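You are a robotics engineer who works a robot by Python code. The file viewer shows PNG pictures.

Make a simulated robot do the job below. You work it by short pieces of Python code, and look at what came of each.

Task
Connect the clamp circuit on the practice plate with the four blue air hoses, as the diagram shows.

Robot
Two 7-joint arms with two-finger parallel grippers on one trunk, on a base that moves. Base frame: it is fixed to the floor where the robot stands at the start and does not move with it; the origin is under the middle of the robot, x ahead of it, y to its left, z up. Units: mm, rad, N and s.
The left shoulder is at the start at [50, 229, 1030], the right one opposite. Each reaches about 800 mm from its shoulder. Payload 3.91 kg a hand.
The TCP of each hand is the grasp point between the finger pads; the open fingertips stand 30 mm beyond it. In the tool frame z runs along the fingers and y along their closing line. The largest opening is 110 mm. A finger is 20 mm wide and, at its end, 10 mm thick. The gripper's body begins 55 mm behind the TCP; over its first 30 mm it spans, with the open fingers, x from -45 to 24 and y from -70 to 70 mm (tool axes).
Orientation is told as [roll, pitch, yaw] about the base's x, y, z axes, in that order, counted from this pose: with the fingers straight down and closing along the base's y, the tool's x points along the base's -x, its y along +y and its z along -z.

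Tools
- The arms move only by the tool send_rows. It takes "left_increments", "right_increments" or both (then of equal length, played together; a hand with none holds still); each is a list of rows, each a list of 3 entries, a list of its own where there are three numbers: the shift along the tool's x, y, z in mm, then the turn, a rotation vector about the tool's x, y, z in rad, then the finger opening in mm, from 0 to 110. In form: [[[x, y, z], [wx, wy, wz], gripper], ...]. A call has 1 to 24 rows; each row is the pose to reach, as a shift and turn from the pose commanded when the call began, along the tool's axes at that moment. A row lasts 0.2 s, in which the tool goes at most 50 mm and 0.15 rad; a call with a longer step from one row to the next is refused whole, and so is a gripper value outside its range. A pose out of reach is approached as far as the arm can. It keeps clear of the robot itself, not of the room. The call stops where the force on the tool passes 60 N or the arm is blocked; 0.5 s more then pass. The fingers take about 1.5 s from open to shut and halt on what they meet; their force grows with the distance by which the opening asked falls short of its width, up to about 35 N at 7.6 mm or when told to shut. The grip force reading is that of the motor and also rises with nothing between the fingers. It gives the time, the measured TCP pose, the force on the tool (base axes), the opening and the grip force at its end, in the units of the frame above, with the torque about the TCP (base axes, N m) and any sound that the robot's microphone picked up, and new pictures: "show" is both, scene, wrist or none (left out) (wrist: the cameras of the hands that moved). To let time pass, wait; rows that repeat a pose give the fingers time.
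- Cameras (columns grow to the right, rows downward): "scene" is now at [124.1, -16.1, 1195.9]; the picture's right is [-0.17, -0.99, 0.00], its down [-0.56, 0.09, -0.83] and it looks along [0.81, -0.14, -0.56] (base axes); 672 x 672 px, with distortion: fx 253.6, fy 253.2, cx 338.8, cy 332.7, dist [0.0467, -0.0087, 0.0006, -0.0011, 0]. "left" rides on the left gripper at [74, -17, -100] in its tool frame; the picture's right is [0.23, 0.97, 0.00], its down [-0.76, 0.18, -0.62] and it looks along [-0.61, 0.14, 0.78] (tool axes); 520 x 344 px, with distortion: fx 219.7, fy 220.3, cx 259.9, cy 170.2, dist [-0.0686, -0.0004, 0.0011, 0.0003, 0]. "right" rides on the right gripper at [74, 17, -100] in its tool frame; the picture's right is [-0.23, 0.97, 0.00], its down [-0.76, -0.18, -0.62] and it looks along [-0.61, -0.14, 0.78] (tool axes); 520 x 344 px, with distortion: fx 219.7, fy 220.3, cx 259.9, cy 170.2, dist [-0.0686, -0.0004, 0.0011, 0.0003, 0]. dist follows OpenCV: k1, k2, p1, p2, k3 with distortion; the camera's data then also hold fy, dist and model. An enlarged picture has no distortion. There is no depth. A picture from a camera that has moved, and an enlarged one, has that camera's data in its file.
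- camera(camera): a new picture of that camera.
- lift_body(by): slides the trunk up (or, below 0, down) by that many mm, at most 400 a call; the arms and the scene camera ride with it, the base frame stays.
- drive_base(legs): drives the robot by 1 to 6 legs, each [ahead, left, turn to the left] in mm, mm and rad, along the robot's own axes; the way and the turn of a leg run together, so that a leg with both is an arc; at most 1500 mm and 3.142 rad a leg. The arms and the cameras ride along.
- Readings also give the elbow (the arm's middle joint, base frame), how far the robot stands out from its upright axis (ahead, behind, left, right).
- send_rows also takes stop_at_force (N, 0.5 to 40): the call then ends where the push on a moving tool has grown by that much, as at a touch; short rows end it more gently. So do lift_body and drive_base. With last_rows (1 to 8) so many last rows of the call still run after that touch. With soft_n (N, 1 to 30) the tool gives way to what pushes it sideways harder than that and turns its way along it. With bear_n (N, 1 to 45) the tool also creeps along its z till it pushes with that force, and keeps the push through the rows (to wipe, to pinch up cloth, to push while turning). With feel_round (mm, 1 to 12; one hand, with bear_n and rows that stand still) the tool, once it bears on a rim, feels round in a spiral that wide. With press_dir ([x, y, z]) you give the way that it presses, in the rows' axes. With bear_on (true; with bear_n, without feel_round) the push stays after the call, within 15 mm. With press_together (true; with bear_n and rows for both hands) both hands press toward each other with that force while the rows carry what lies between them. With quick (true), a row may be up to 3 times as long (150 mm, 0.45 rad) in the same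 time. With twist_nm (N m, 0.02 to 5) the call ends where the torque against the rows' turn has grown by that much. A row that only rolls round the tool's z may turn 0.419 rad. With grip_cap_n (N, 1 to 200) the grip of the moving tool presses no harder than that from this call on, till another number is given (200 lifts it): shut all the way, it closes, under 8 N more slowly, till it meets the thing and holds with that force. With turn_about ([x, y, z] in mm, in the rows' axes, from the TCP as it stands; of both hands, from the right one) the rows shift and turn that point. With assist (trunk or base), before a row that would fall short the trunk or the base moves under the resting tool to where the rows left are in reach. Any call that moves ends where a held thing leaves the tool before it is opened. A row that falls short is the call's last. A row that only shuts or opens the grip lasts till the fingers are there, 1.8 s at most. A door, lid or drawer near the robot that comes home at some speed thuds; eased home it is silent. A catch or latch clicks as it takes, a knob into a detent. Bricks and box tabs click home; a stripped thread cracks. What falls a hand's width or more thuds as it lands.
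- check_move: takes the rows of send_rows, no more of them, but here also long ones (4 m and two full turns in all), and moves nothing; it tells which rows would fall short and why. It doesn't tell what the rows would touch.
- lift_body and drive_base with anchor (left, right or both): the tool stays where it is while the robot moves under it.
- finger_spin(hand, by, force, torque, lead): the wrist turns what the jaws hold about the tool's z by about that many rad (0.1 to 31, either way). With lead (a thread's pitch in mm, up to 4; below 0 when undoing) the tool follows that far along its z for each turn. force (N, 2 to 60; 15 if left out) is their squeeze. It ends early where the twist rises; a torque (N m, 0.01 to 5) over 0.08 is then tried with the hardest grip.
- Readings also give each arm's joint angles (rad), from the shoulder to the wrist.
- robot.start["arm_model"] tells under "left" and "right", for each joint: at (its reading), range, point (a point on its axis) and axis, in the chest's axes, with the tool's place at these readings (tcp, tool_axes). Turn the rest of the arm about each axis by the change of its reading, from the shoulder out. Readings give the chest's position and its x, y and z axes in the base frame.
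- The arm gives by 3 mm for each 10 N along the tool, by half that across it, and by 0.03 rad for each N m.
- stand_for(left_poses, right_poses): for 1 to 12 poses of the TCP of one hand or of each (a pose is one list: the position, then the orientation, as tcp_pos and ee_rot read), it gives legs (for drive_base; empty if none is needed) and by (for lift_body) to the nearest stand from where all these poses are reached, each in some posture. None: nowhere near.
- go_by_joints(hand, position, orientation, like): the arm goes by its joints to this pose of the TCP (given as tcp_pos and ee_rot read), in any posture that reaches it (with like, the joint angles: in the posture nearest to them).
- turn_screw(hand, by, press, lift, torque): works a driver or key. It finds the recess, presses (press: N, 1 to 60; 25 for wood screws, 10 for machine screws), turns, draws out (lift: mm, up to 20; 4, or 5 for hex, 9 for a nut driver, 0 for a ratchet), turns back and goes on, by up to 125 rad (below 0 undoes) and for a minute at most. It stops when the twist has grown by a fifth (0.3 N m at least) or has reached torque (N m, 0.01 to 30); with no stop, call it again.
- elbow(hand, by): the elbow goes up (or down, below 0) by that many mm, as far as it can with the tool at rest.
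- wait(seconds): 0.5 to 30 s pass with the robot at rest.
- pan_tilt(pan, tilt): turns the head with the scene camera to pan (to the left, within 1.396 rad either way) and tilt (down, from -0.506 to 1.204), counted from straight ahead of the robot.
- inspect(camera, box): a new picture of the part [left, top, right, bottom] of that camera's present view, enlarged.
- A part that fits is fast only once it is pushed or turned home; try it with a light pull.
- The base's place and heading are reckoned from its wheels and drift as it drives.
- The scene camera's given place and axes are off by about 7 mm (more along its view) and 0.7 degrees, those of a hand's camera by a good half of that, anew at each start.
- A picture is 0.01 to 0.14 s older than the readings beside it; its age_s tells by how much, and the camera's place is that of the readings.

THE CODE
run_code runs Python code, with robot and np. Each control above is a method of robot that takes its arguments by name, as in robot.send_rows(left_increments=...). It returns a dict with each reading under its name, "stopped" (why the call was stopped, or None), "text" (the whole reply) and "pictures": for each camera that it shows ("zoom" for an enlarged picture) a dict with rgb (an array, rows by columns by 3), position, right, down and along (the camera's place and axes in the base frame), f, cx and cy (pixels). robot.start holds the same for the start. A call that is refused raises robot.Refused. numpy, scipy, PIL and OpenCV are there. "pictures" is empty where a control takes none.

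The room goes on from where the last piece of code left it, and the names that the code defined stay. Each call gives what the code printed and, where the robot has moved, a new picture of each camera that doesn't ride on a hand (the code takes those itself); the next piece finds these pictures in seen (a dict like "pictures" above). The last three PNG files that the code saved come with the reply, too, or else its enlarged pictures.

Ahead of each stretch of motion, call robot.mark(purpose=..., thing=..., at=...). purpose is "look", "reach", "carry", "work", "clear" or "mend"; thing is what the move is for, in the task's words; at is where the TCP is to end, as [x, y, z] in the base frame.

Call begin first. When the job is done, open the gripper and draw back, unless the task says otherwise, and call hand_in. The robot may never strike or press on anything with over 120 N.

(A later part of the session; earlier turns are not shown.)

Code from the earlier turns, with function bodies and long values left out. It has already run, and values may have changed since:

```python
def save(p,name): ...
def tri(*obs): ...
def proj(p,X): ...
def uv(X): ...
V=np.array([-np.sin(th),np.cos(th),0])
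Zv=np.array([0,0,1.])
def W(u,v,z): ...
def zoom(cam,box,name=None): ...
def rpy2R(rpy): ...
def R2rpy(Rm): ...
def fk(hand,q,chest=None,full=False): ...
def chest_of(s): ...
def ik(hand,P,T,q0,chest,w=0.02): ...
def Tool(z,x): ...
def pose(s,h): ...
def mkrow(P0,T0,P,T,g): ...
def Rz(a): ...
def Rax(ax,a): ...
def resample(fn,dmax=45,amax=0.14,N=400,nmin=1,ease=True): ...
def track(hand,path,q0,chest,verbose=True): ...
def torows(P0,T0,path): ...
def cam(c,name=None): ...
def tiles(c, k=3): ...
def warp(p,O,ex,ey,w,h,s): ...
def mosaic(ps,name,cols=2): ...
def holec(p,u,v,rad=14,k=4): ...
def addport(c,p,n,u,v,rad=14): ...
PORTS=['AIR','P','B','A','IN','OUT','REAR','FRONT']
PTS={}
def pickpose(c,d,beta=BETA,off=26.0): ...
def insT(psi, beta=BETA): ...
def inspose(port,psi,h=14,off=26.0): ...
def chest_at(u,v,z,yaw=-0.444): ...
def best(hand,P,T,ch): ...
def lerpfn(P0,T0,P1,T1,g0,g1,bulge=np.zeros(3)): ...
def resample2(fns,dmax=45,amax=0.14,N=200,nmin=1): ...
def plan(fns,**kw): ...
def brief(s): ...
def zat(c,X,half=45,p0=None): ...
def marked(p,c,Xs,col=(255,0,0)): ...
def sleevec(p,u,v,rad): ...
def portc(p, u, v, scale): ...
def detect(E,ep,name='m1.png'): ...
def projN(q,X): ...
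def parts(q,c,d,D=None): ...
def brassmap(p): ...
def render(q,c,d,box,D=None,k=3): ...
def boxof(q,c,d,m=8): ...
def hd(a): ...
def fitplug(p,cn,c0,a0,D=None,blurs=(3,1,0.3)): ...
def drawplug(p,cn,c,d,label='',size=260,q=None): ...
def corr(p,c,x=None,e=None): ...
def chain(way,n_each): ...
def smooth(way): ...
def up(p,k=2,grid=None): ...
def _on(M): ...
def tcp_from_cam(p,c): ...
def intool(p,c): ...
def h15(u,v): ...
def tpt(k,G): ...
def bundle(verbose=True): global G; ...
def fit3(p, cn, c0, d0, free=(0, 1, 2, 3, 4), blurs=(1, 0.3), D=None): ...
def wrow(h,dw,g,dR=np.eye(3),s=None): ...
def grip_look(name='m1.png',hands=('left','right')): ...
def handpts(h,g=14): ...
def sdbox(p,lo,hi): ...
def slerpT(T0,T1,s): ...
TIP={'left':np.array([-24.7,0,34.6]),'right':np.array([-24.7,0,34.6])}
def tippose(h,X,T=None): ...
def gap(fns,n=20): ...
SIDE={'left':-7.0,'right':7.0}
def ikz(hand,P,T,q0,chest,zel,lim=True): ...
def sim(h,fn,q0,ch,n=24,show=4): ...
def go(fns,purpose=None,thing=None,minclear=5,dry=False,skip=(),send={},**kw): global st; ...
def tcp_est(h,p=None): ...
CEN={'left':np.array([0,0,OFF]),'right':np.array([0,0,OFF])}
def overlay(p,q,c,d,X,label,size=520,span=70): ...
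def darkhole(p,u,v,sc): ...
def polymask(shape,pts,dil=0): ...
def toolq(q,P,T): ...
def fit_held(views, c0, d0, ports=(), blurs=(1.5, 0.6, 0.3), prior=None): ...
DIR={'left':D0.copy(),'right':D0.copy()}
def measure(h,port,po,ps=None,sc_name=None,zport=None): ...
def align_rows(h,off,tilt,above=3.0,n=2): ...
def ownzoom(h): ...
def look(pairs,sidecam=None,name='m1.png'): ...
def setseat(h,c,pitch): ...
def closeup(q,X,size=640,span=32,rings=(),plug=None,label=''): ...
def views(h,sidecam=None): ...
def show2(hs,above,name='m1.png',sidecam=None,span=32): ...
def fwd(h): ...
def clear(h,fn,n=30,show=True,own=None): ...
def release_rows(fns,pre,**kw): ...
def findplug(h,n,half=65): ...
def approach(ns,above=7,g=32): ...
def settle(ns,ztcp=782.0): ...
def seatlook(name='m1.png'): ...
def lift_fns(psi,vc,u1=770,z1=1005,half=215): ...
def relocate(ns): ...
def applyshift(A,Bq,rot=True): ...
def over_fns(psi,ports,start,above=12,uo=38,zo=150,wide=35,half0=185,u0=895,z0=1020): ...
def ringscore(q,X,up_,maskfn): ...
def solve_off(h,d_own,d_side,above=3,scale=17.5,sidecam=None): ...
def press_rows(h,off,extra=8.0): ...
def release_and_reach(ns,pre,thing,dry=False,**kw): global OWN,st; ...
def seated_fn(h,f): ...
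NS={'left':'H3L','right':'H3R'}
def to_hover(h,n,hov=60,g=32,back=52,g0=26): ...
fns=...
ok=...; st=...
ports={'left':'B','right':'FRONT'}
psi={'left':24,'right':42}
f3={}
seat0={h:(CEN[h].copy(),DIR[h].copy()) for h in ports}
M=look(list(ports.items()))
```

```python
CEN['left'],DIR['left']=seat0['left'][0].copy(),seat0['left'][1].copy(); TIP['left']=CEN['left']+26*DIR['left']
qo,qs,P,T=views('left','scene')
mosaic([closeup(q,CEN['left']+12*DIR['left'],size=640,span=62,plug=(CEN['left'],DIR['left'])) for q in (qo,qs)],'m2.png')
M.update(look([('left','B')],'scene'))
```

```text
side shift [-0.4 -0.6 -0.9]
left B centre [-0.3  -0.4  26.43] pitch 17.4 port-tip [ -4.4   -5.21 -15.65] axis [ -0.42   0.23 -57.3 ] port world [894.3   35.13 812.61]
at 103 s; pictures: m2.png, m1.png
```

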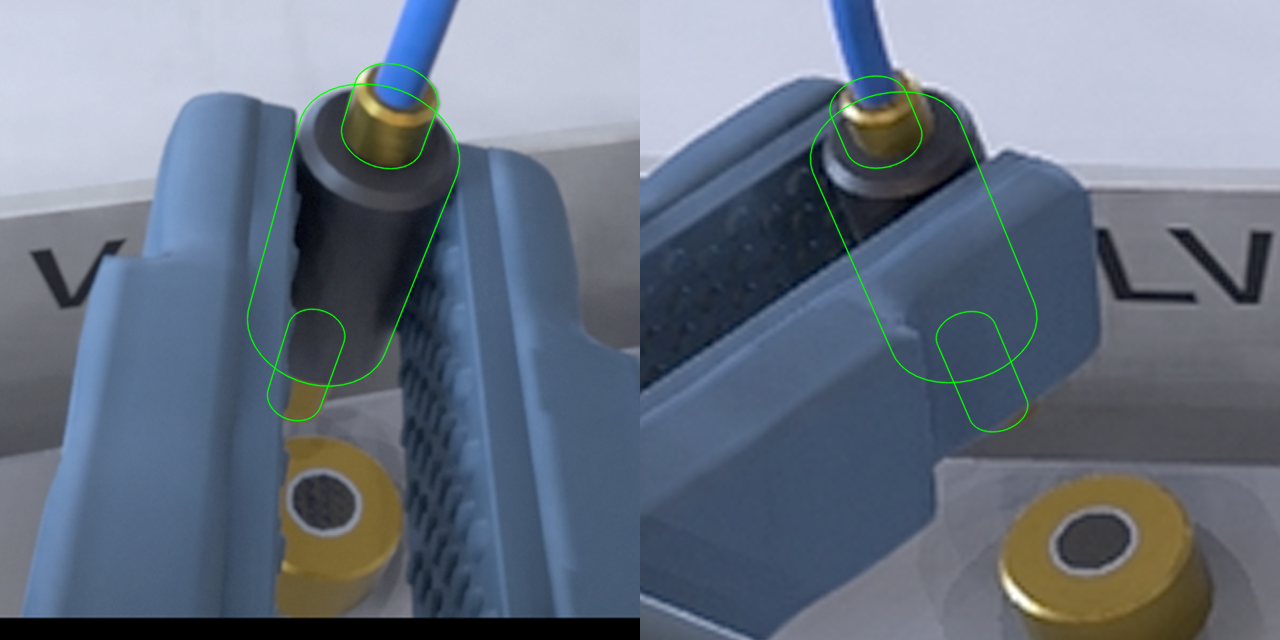

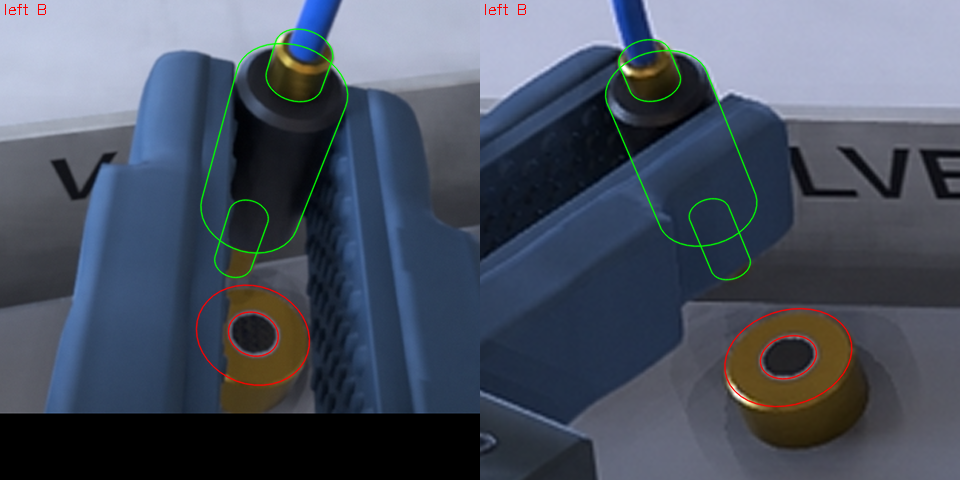

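```python
robot.mark(purpose='carry',thing='hose plugs over B and FRONT',at=(pose(st,'left')[0]+M['left'][0]+3.5*Zv).tolist())
st=robot.send_rows(**{h+'_increments':align_rows(h,*M[h][:2],above=4,n=2) for h in M}); brief(st)
cr=[]; SC={'left':'scene','right':'left'}
for h in ports:
    qo,qs,P,T=views(h,SC[h]); up_=T.T@Zv; X=TIP[h]-3*up_
    cr+=[closeup(qo,TIP[h],size=560,span=32,rings=[(X,up_)],plug=(CEN[h],DIR[h]),label=h),closeup(qs,TIP[h]+13*up_,size=560,span=64,rings=[(X,up_)],plug=(CEN[h],DIR[h]),label=h)]
mosaic(cr,'m1.png',2)
```

```text
t 103.8 stopped None chest [ 397.7 -185.1 1175.7]
  left [869.7  43.5 851.6] [-0.013, 1.266, 2.265] F [-0.6  0.1  0.2] M [0.05, 0.0, 0.02] w 12.5 g 35.1 q [-0.194, 0.209, 0.072, 1.934, 0.93, -0.634, 2.402] elb [404.3 108.1 874.9]
  right [ 872.9 -401.6  850.2] [-0.008, 1.269, -2.868] F [-0.4 -0.3  0.2] M [-0.01, 0.01, 0.03] w 12.4 g 35.1 q [0.681, 1.162, -1.403, 1.806, -1.929, -0.236, -0.159] elb [ 543.2 -690.  1068.3]
  > left joints allow a turn about the tool's z of: [6.283, -0.698]
  > right joints allow a turn about the tool's z of: [3.316, -3.665]
  > stops so far: 1
at 104 s; pictures: scene, m1.png
```

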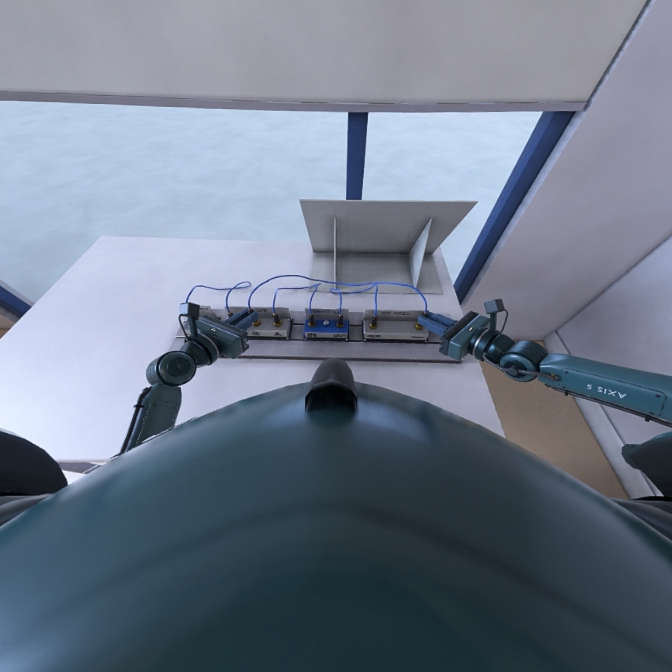

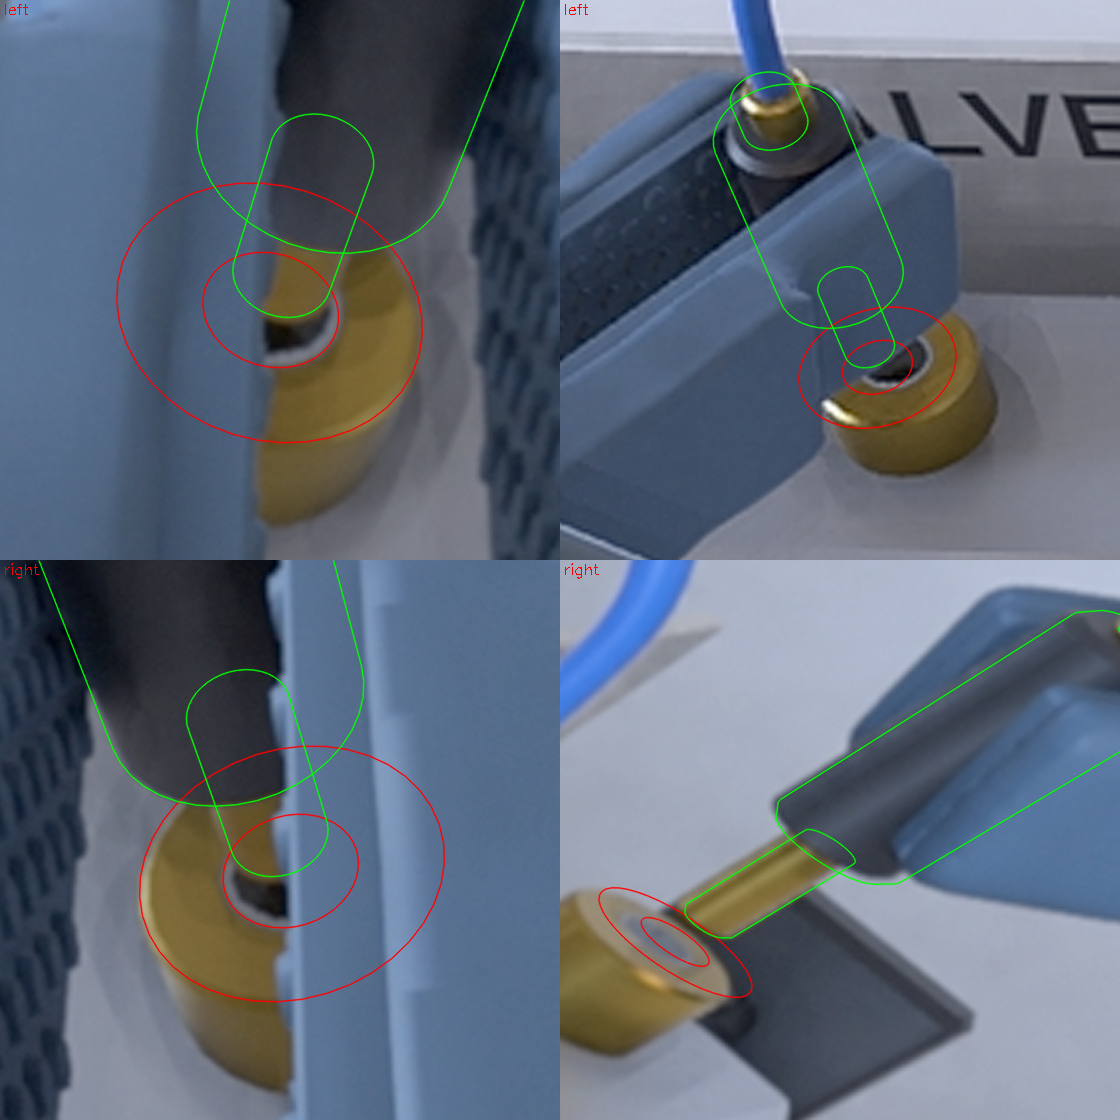

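```python
offL=solve_off('left',(-2,-5),(22,-10),sidecam='scene'); offR=solve_off('right',(2,-4),(-30,6),sidecam='left')
if max(np.linalg.norm(offL[:2]),np.linalg.norm(offR[:2]))<2.2:
    robot.mark(purpose='work',thing='press hose plugs into ports B and FRONT',at=(pose(st,'left')[0]-16*Zv).tolist())
    z0={h:st[h+'_tcp_pos'][2] for h in ports}
    st=robot.send_rows(left_increments=press_rows('left',offL,11.5),right_increments=press_rows('right',offR,10.5),stop_at_force=24); brief(st)
    print({h:round(z0[h]-st[h+'_tcp_pos'][2],1) for h in z0})
    show2(('left','right'),(-12,-12),span=44,sidecam='scene')
```

```text
left port-tip [ 1.4 -0.6 -4.2] resid px [ 0.1 -4.6 -0.9  4.5]
right port-tip [ 0.6  0.5 -3.8] resid px [-0.7  1.5 -0.4 -1.6]
t 105.8 stopped None chest [ 394.5 -186.6 1176. ]
  left [869.4  44.  834.9] [-0.01, 1.297, 2.267] F [-3.  -2.  18.5] M [-0.27, -0.15, -0.08] w 12.5 g 34.2 q [-0.199, 0.232, 0.04, 1.855, 1.056, -0.538, 2.283] elb [402.5 115.2 880.3]
  right [ 872.6 -401.5  833.7] [0.012, 1.298, -2.855] F [-1.3 -1.6 14.2] M [0.03, -0.21, -0.02] w 12.4 g 35.1 q [0.675, 1.119, -1.443, 1.735, -1.986, -0.314, -0.12] elb [ 553.7 -682.5 1057.6]
  > left joints allow a turn about the tool's z of: [6.283, -0.873]
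  > right joints allow a turn about the tool's z of: [3.142, -3.491]
  > heard: snap, snap
  > stops so far: 1
{'left': 16.7, 'right': 16.5}
at 106 s; pictures: scene, m1.png
```

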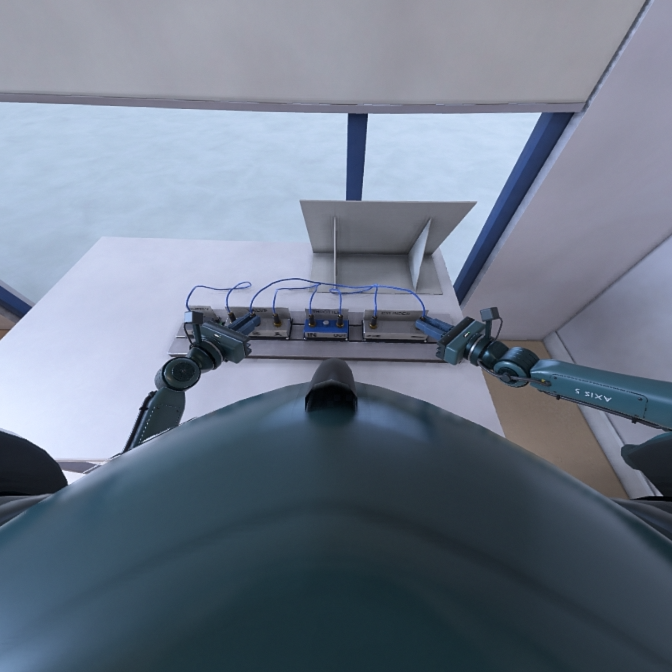

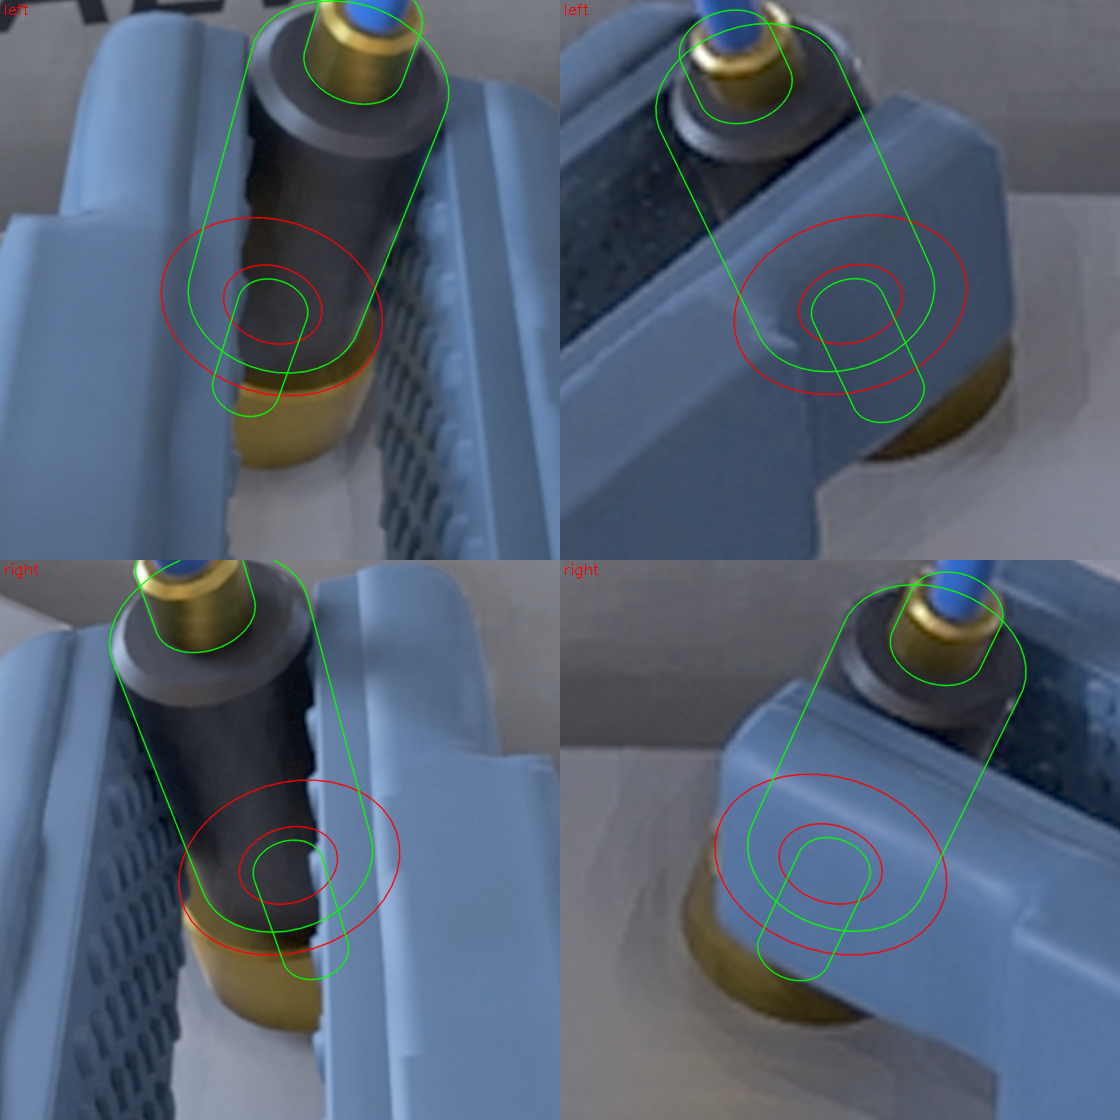

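```python
robot.mark(purpose='work',thing='light pull on the plugs in B and FRONT',at=(pose(st,'left')[0]+1*Zv).tolist())
fl,fr=fwd('left'),fwd('right')
st=robot.send_rows(left_increments=[wrow('left',d*Zv+1*fl,0) for d in (7,12.5,16)],right_increments=[wrow('right',d*Zv+1*fr,0) for d in (6,11,14)]); brief(st)
show2(('left','right'),(-12,-12),span=44,sidecam='scene')
```

```text
t 106.7 stopped None chest [ 398.4 -185.5 1176.1]
  left [871.5  43.4 835. ] [-0.002, 1.26, 2.273] F [-0.5 -0.3 -5. ] M [0.07, 0.05, -0.02] w 12.5 g 34.9 q [-0.195, 0.213, 0.059, 1.887, 0.974, -0.599, 2.349] elb [400.4 108.2 875. ]
  right [ 875.1 -401.5  834.5] [-0.017, 1.264, -2.88] F [ 1.2  0.8 -8.3] M [-0.05, 0.16, -0.01] w 12.4 g 35.6 q [0.675, 1.136, -1.424, 1.766, -1.953, -0.258, -0.143] elb [ 547.6 -684.3 1062. ]
  > left joints allow a turn about the tool's z of: [6.283, -0.873]
  > right joints allow a turn about the tool's z of: [3.316, -3.491]
  > stops so far: 1
at 107 s; pictures: scene, m1.png
```

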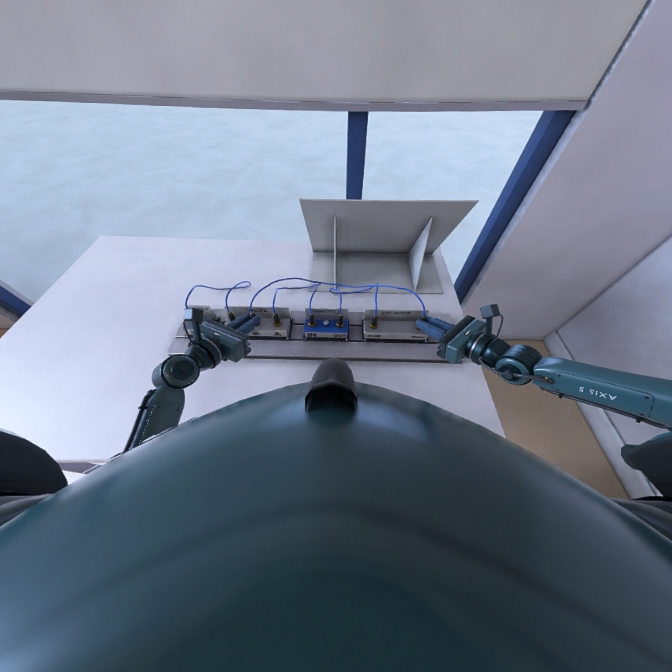

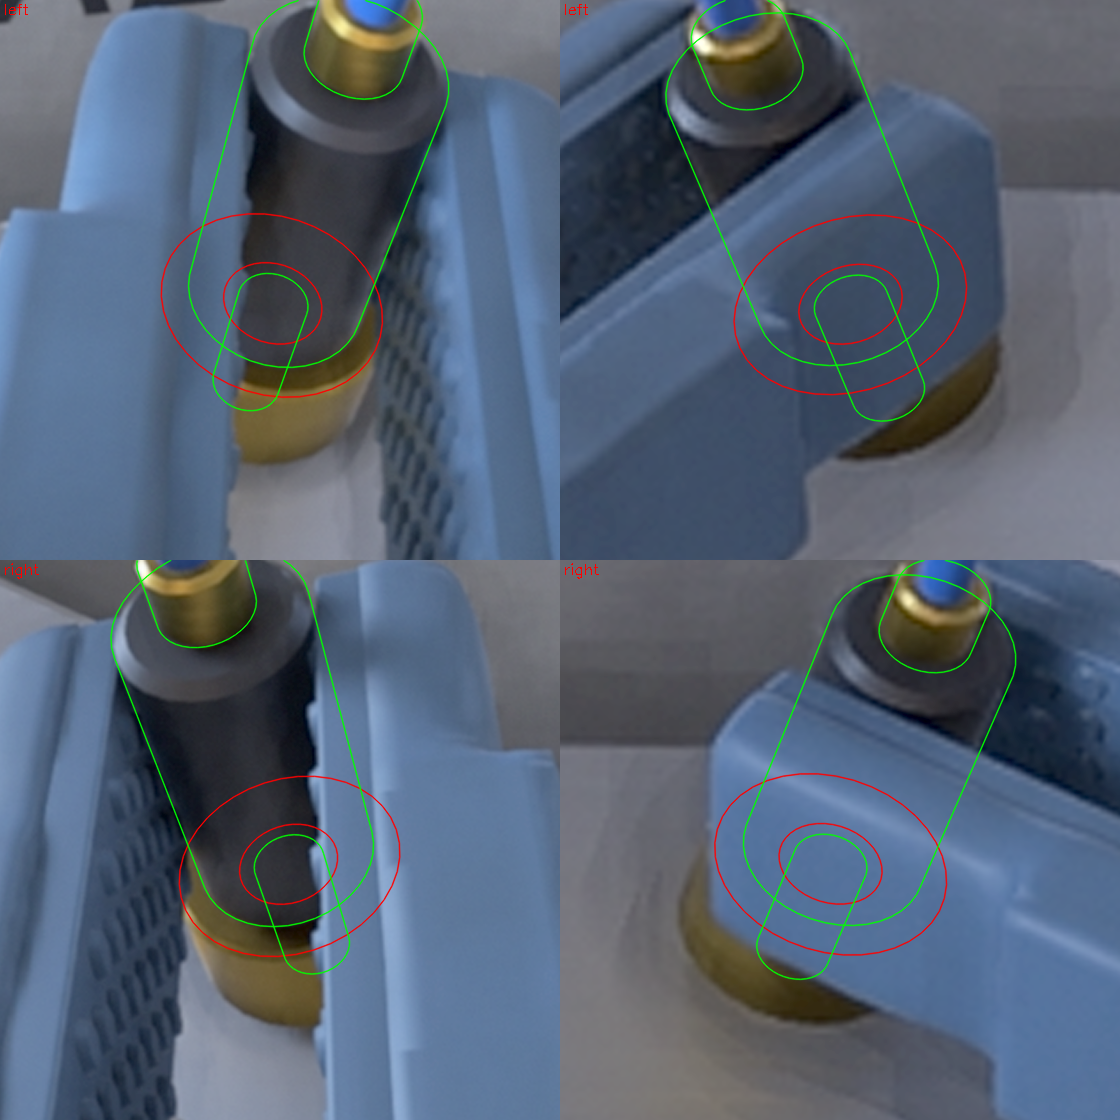

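```python
PLUGGED=list(PORTS); fns={}
for h,sg in (('left',-1),('right',1)):
    P0,T0=pose(st,h); P1=P0-55*T0[:,2]
    fns[h]=smooth([(P0,T0,26),(P1,T0,28),(P1+W(-55,-sg*75,75),Rz(sg*np.radians(8))@T0,70)])
    print(h,{k:v for k,v in clear(h,fns[h],show=False).items() if v[0]<35}); o=sim(h,fns[h],st[h+'_joint angles'],chest_of(st),n=12,show=0)
a_=release_rows(fns,{'left':2.8,'right':4.2},dmax=30,amax=0.1); c=robot.check_move(**a_)['text'].strip(); print(c)
if c=='every row is in reach':
    robot.mark(purpose='clear',thing='plugs in B and FRONT',at=fns['left'](1)[0].tolist())
    st=robot.send_rows(**a_); brief(st)
    S=cam('scene')
    save(zat('scene',PTS['IN']+50*Zv,half=150,p0=S),'z1.png')
    mosaic([zat('scene',(PTS['P']+PTS['B'])/2+25*V+20*Zv,half=70,p0=S),zat('scene',(PTS['OUT']+PTS['REAR'])/2-15*V+20*Zv,half=80,p0=S)],'m1.png')
    mosaic([cam('left'),cam('right')],'m2.png')
```

```text
left {'blocks': (12.3, 0.0), 'signs': (12.4, 0.0), 'P': (12.1, 0.0), 'A': (24.5, 0.0)}
   left min elbow z 878.0 max err 0.0 0.0 end [-0.54, 0.5, 0.48, 2.18, 1.55, -0.81, 2.22] [319. 200. 938.]
right {'blocks': (11.8, 0.0), 'signs': (8.1, 0.0)}
   right min elbow z 1068.0 max err 0.0 0.0 end [0.75, 1.66, -1.5, 1.96, -2.74, -0.56, 0.68] [ 452. -724. 1183.]
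every row is in reach
t 109.4 stopped None chest [ 396.8 -185.7 1176. ]
  left [766.  140.4 925.3] [-0.016, 1.264, 2.114] F [ 0.5 -0.3  0.2] M [-0.02, 0.01, -0.02] w 69.9 g 0.0 q [-0.574, 0.546, 0.468, 2.169, 1.595, -0.756, 2.196] elb [315.6 211.2 948.1]
  right [ 779.5 -512.7  925.3] [-0.01, 1.272, -2.733] F [0.3 0.4 0.2] M [0.01, -0.04, -0.03] w 70.1 g 0.0 q [0.778, 1.66, -1.532, 1.96, -2.731, -0.569, 0.665] elb [ 452.6 -722.8 1181.2]
  > left joints allow a turn about the tool's z of: [5.061, -1.745]
  > right joints allow a turn about the tool's z of: [2.443, -3.665]
  > stops so far: 1
at 109 s; pictures: scene, z1.png, m1.png, m2.png
```

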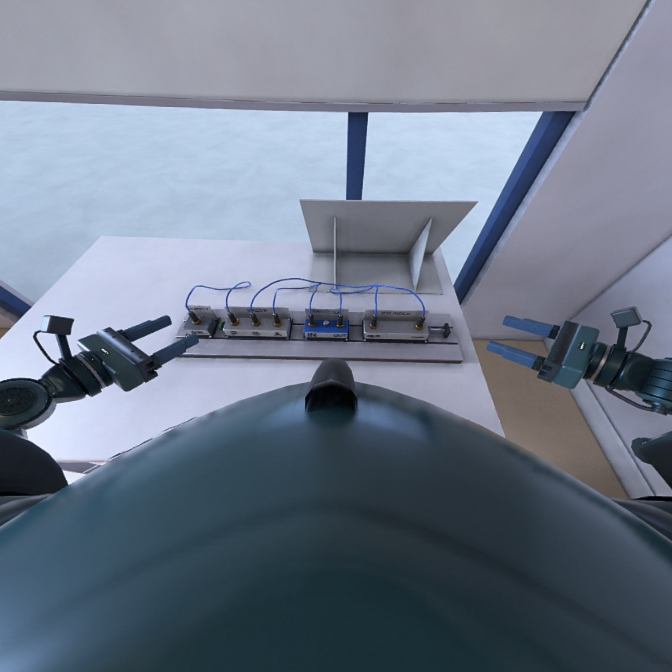

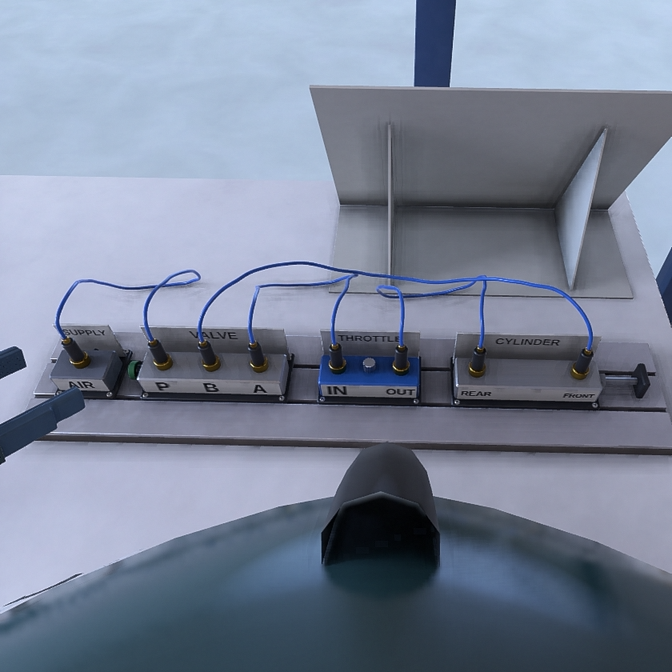

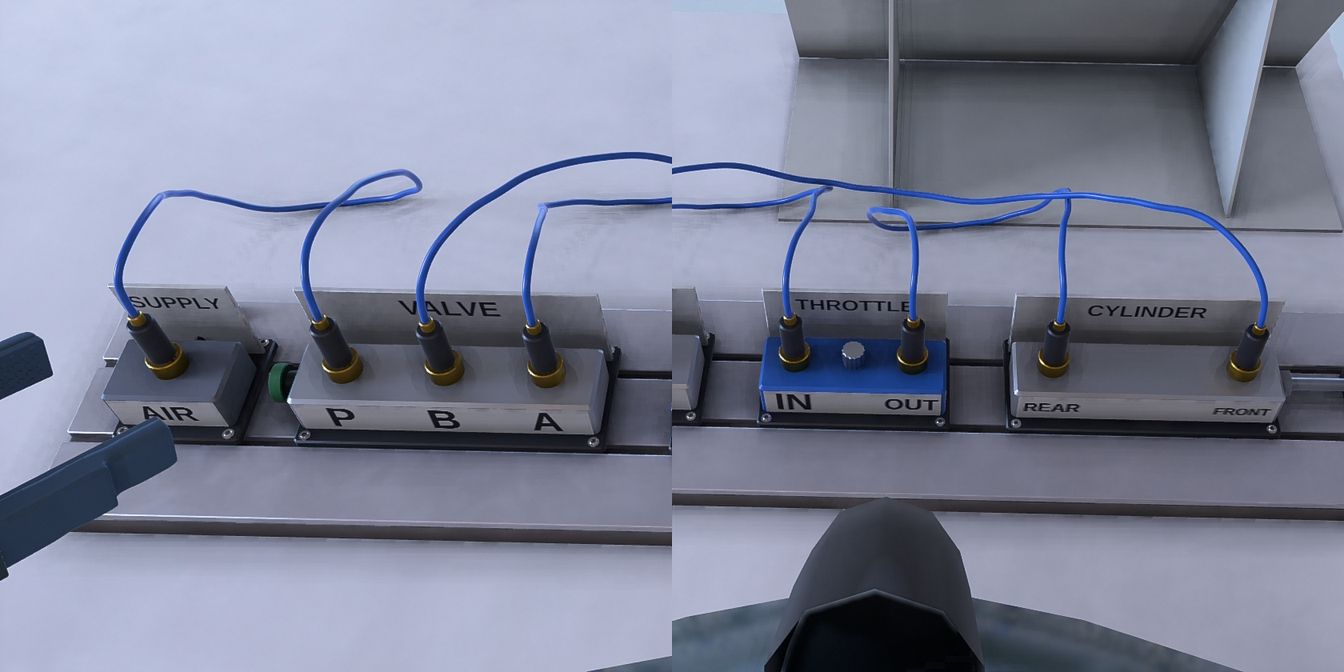

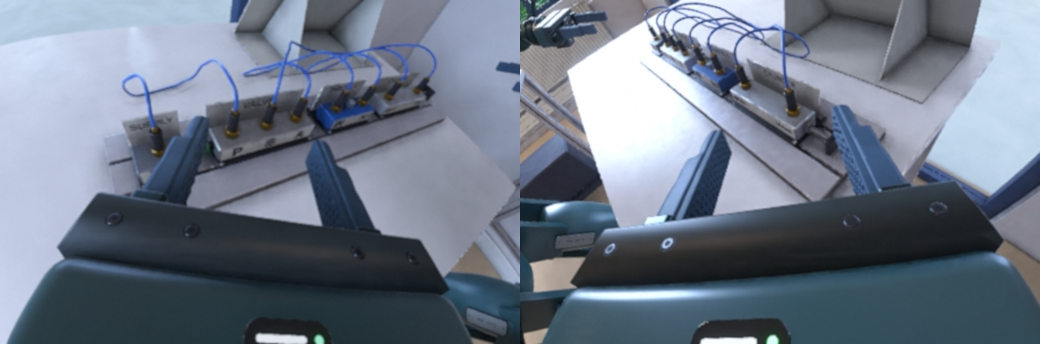

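```python
cr=[]
for n in PORTS:
    c='left' if n in ('AIR','P','B','A','IN','OUT') else 'right'
    p=zat(c,PTS[n]+12*Zv,half=45); cr.append(closeup(corr(p,c),PTS[n]+12*Zv,size=330,span=66,label=n))
mosaic(cr,'m1.png',4)
print('board corner: expected',proj(corr(S,'scene'),PTS['bTL']),'base corner expected',proj(corr(S,'scene'),PTS['baseL']))
p=zoom('scene',[280,190,400,310]); save(marked(p,'scene',[PTS['bTL'],PTS['baseL']]),'z1.png')
```

```text
board corner: expected [299.7 199.3] base corner expected [308.4 291.6]
at 109 s; pictures: m1.png, z1.png
```

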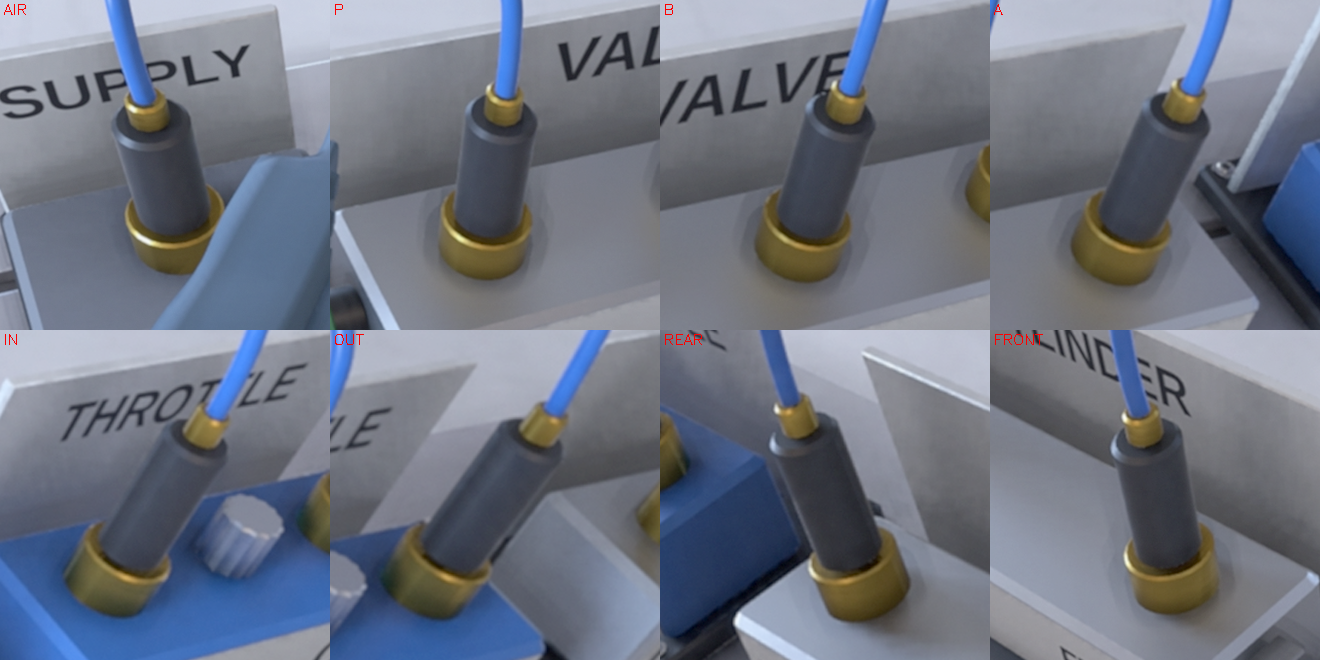

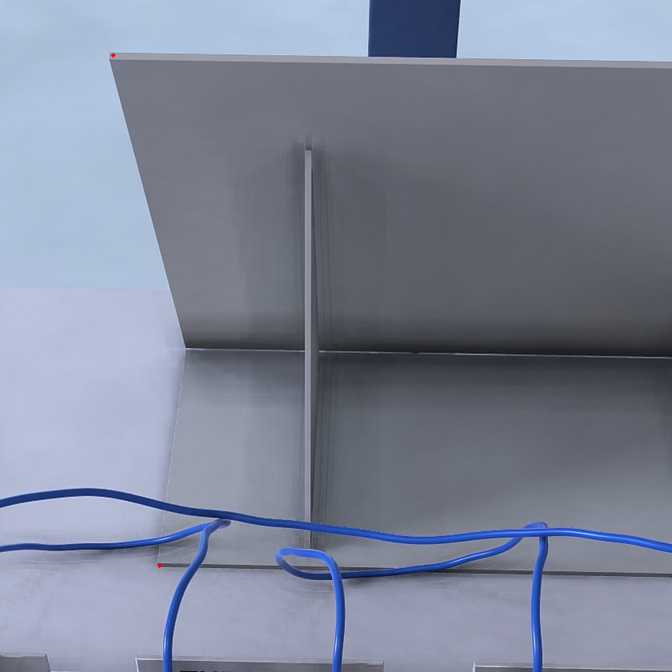

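Request:
hand_in()

```text
Handed in.
```

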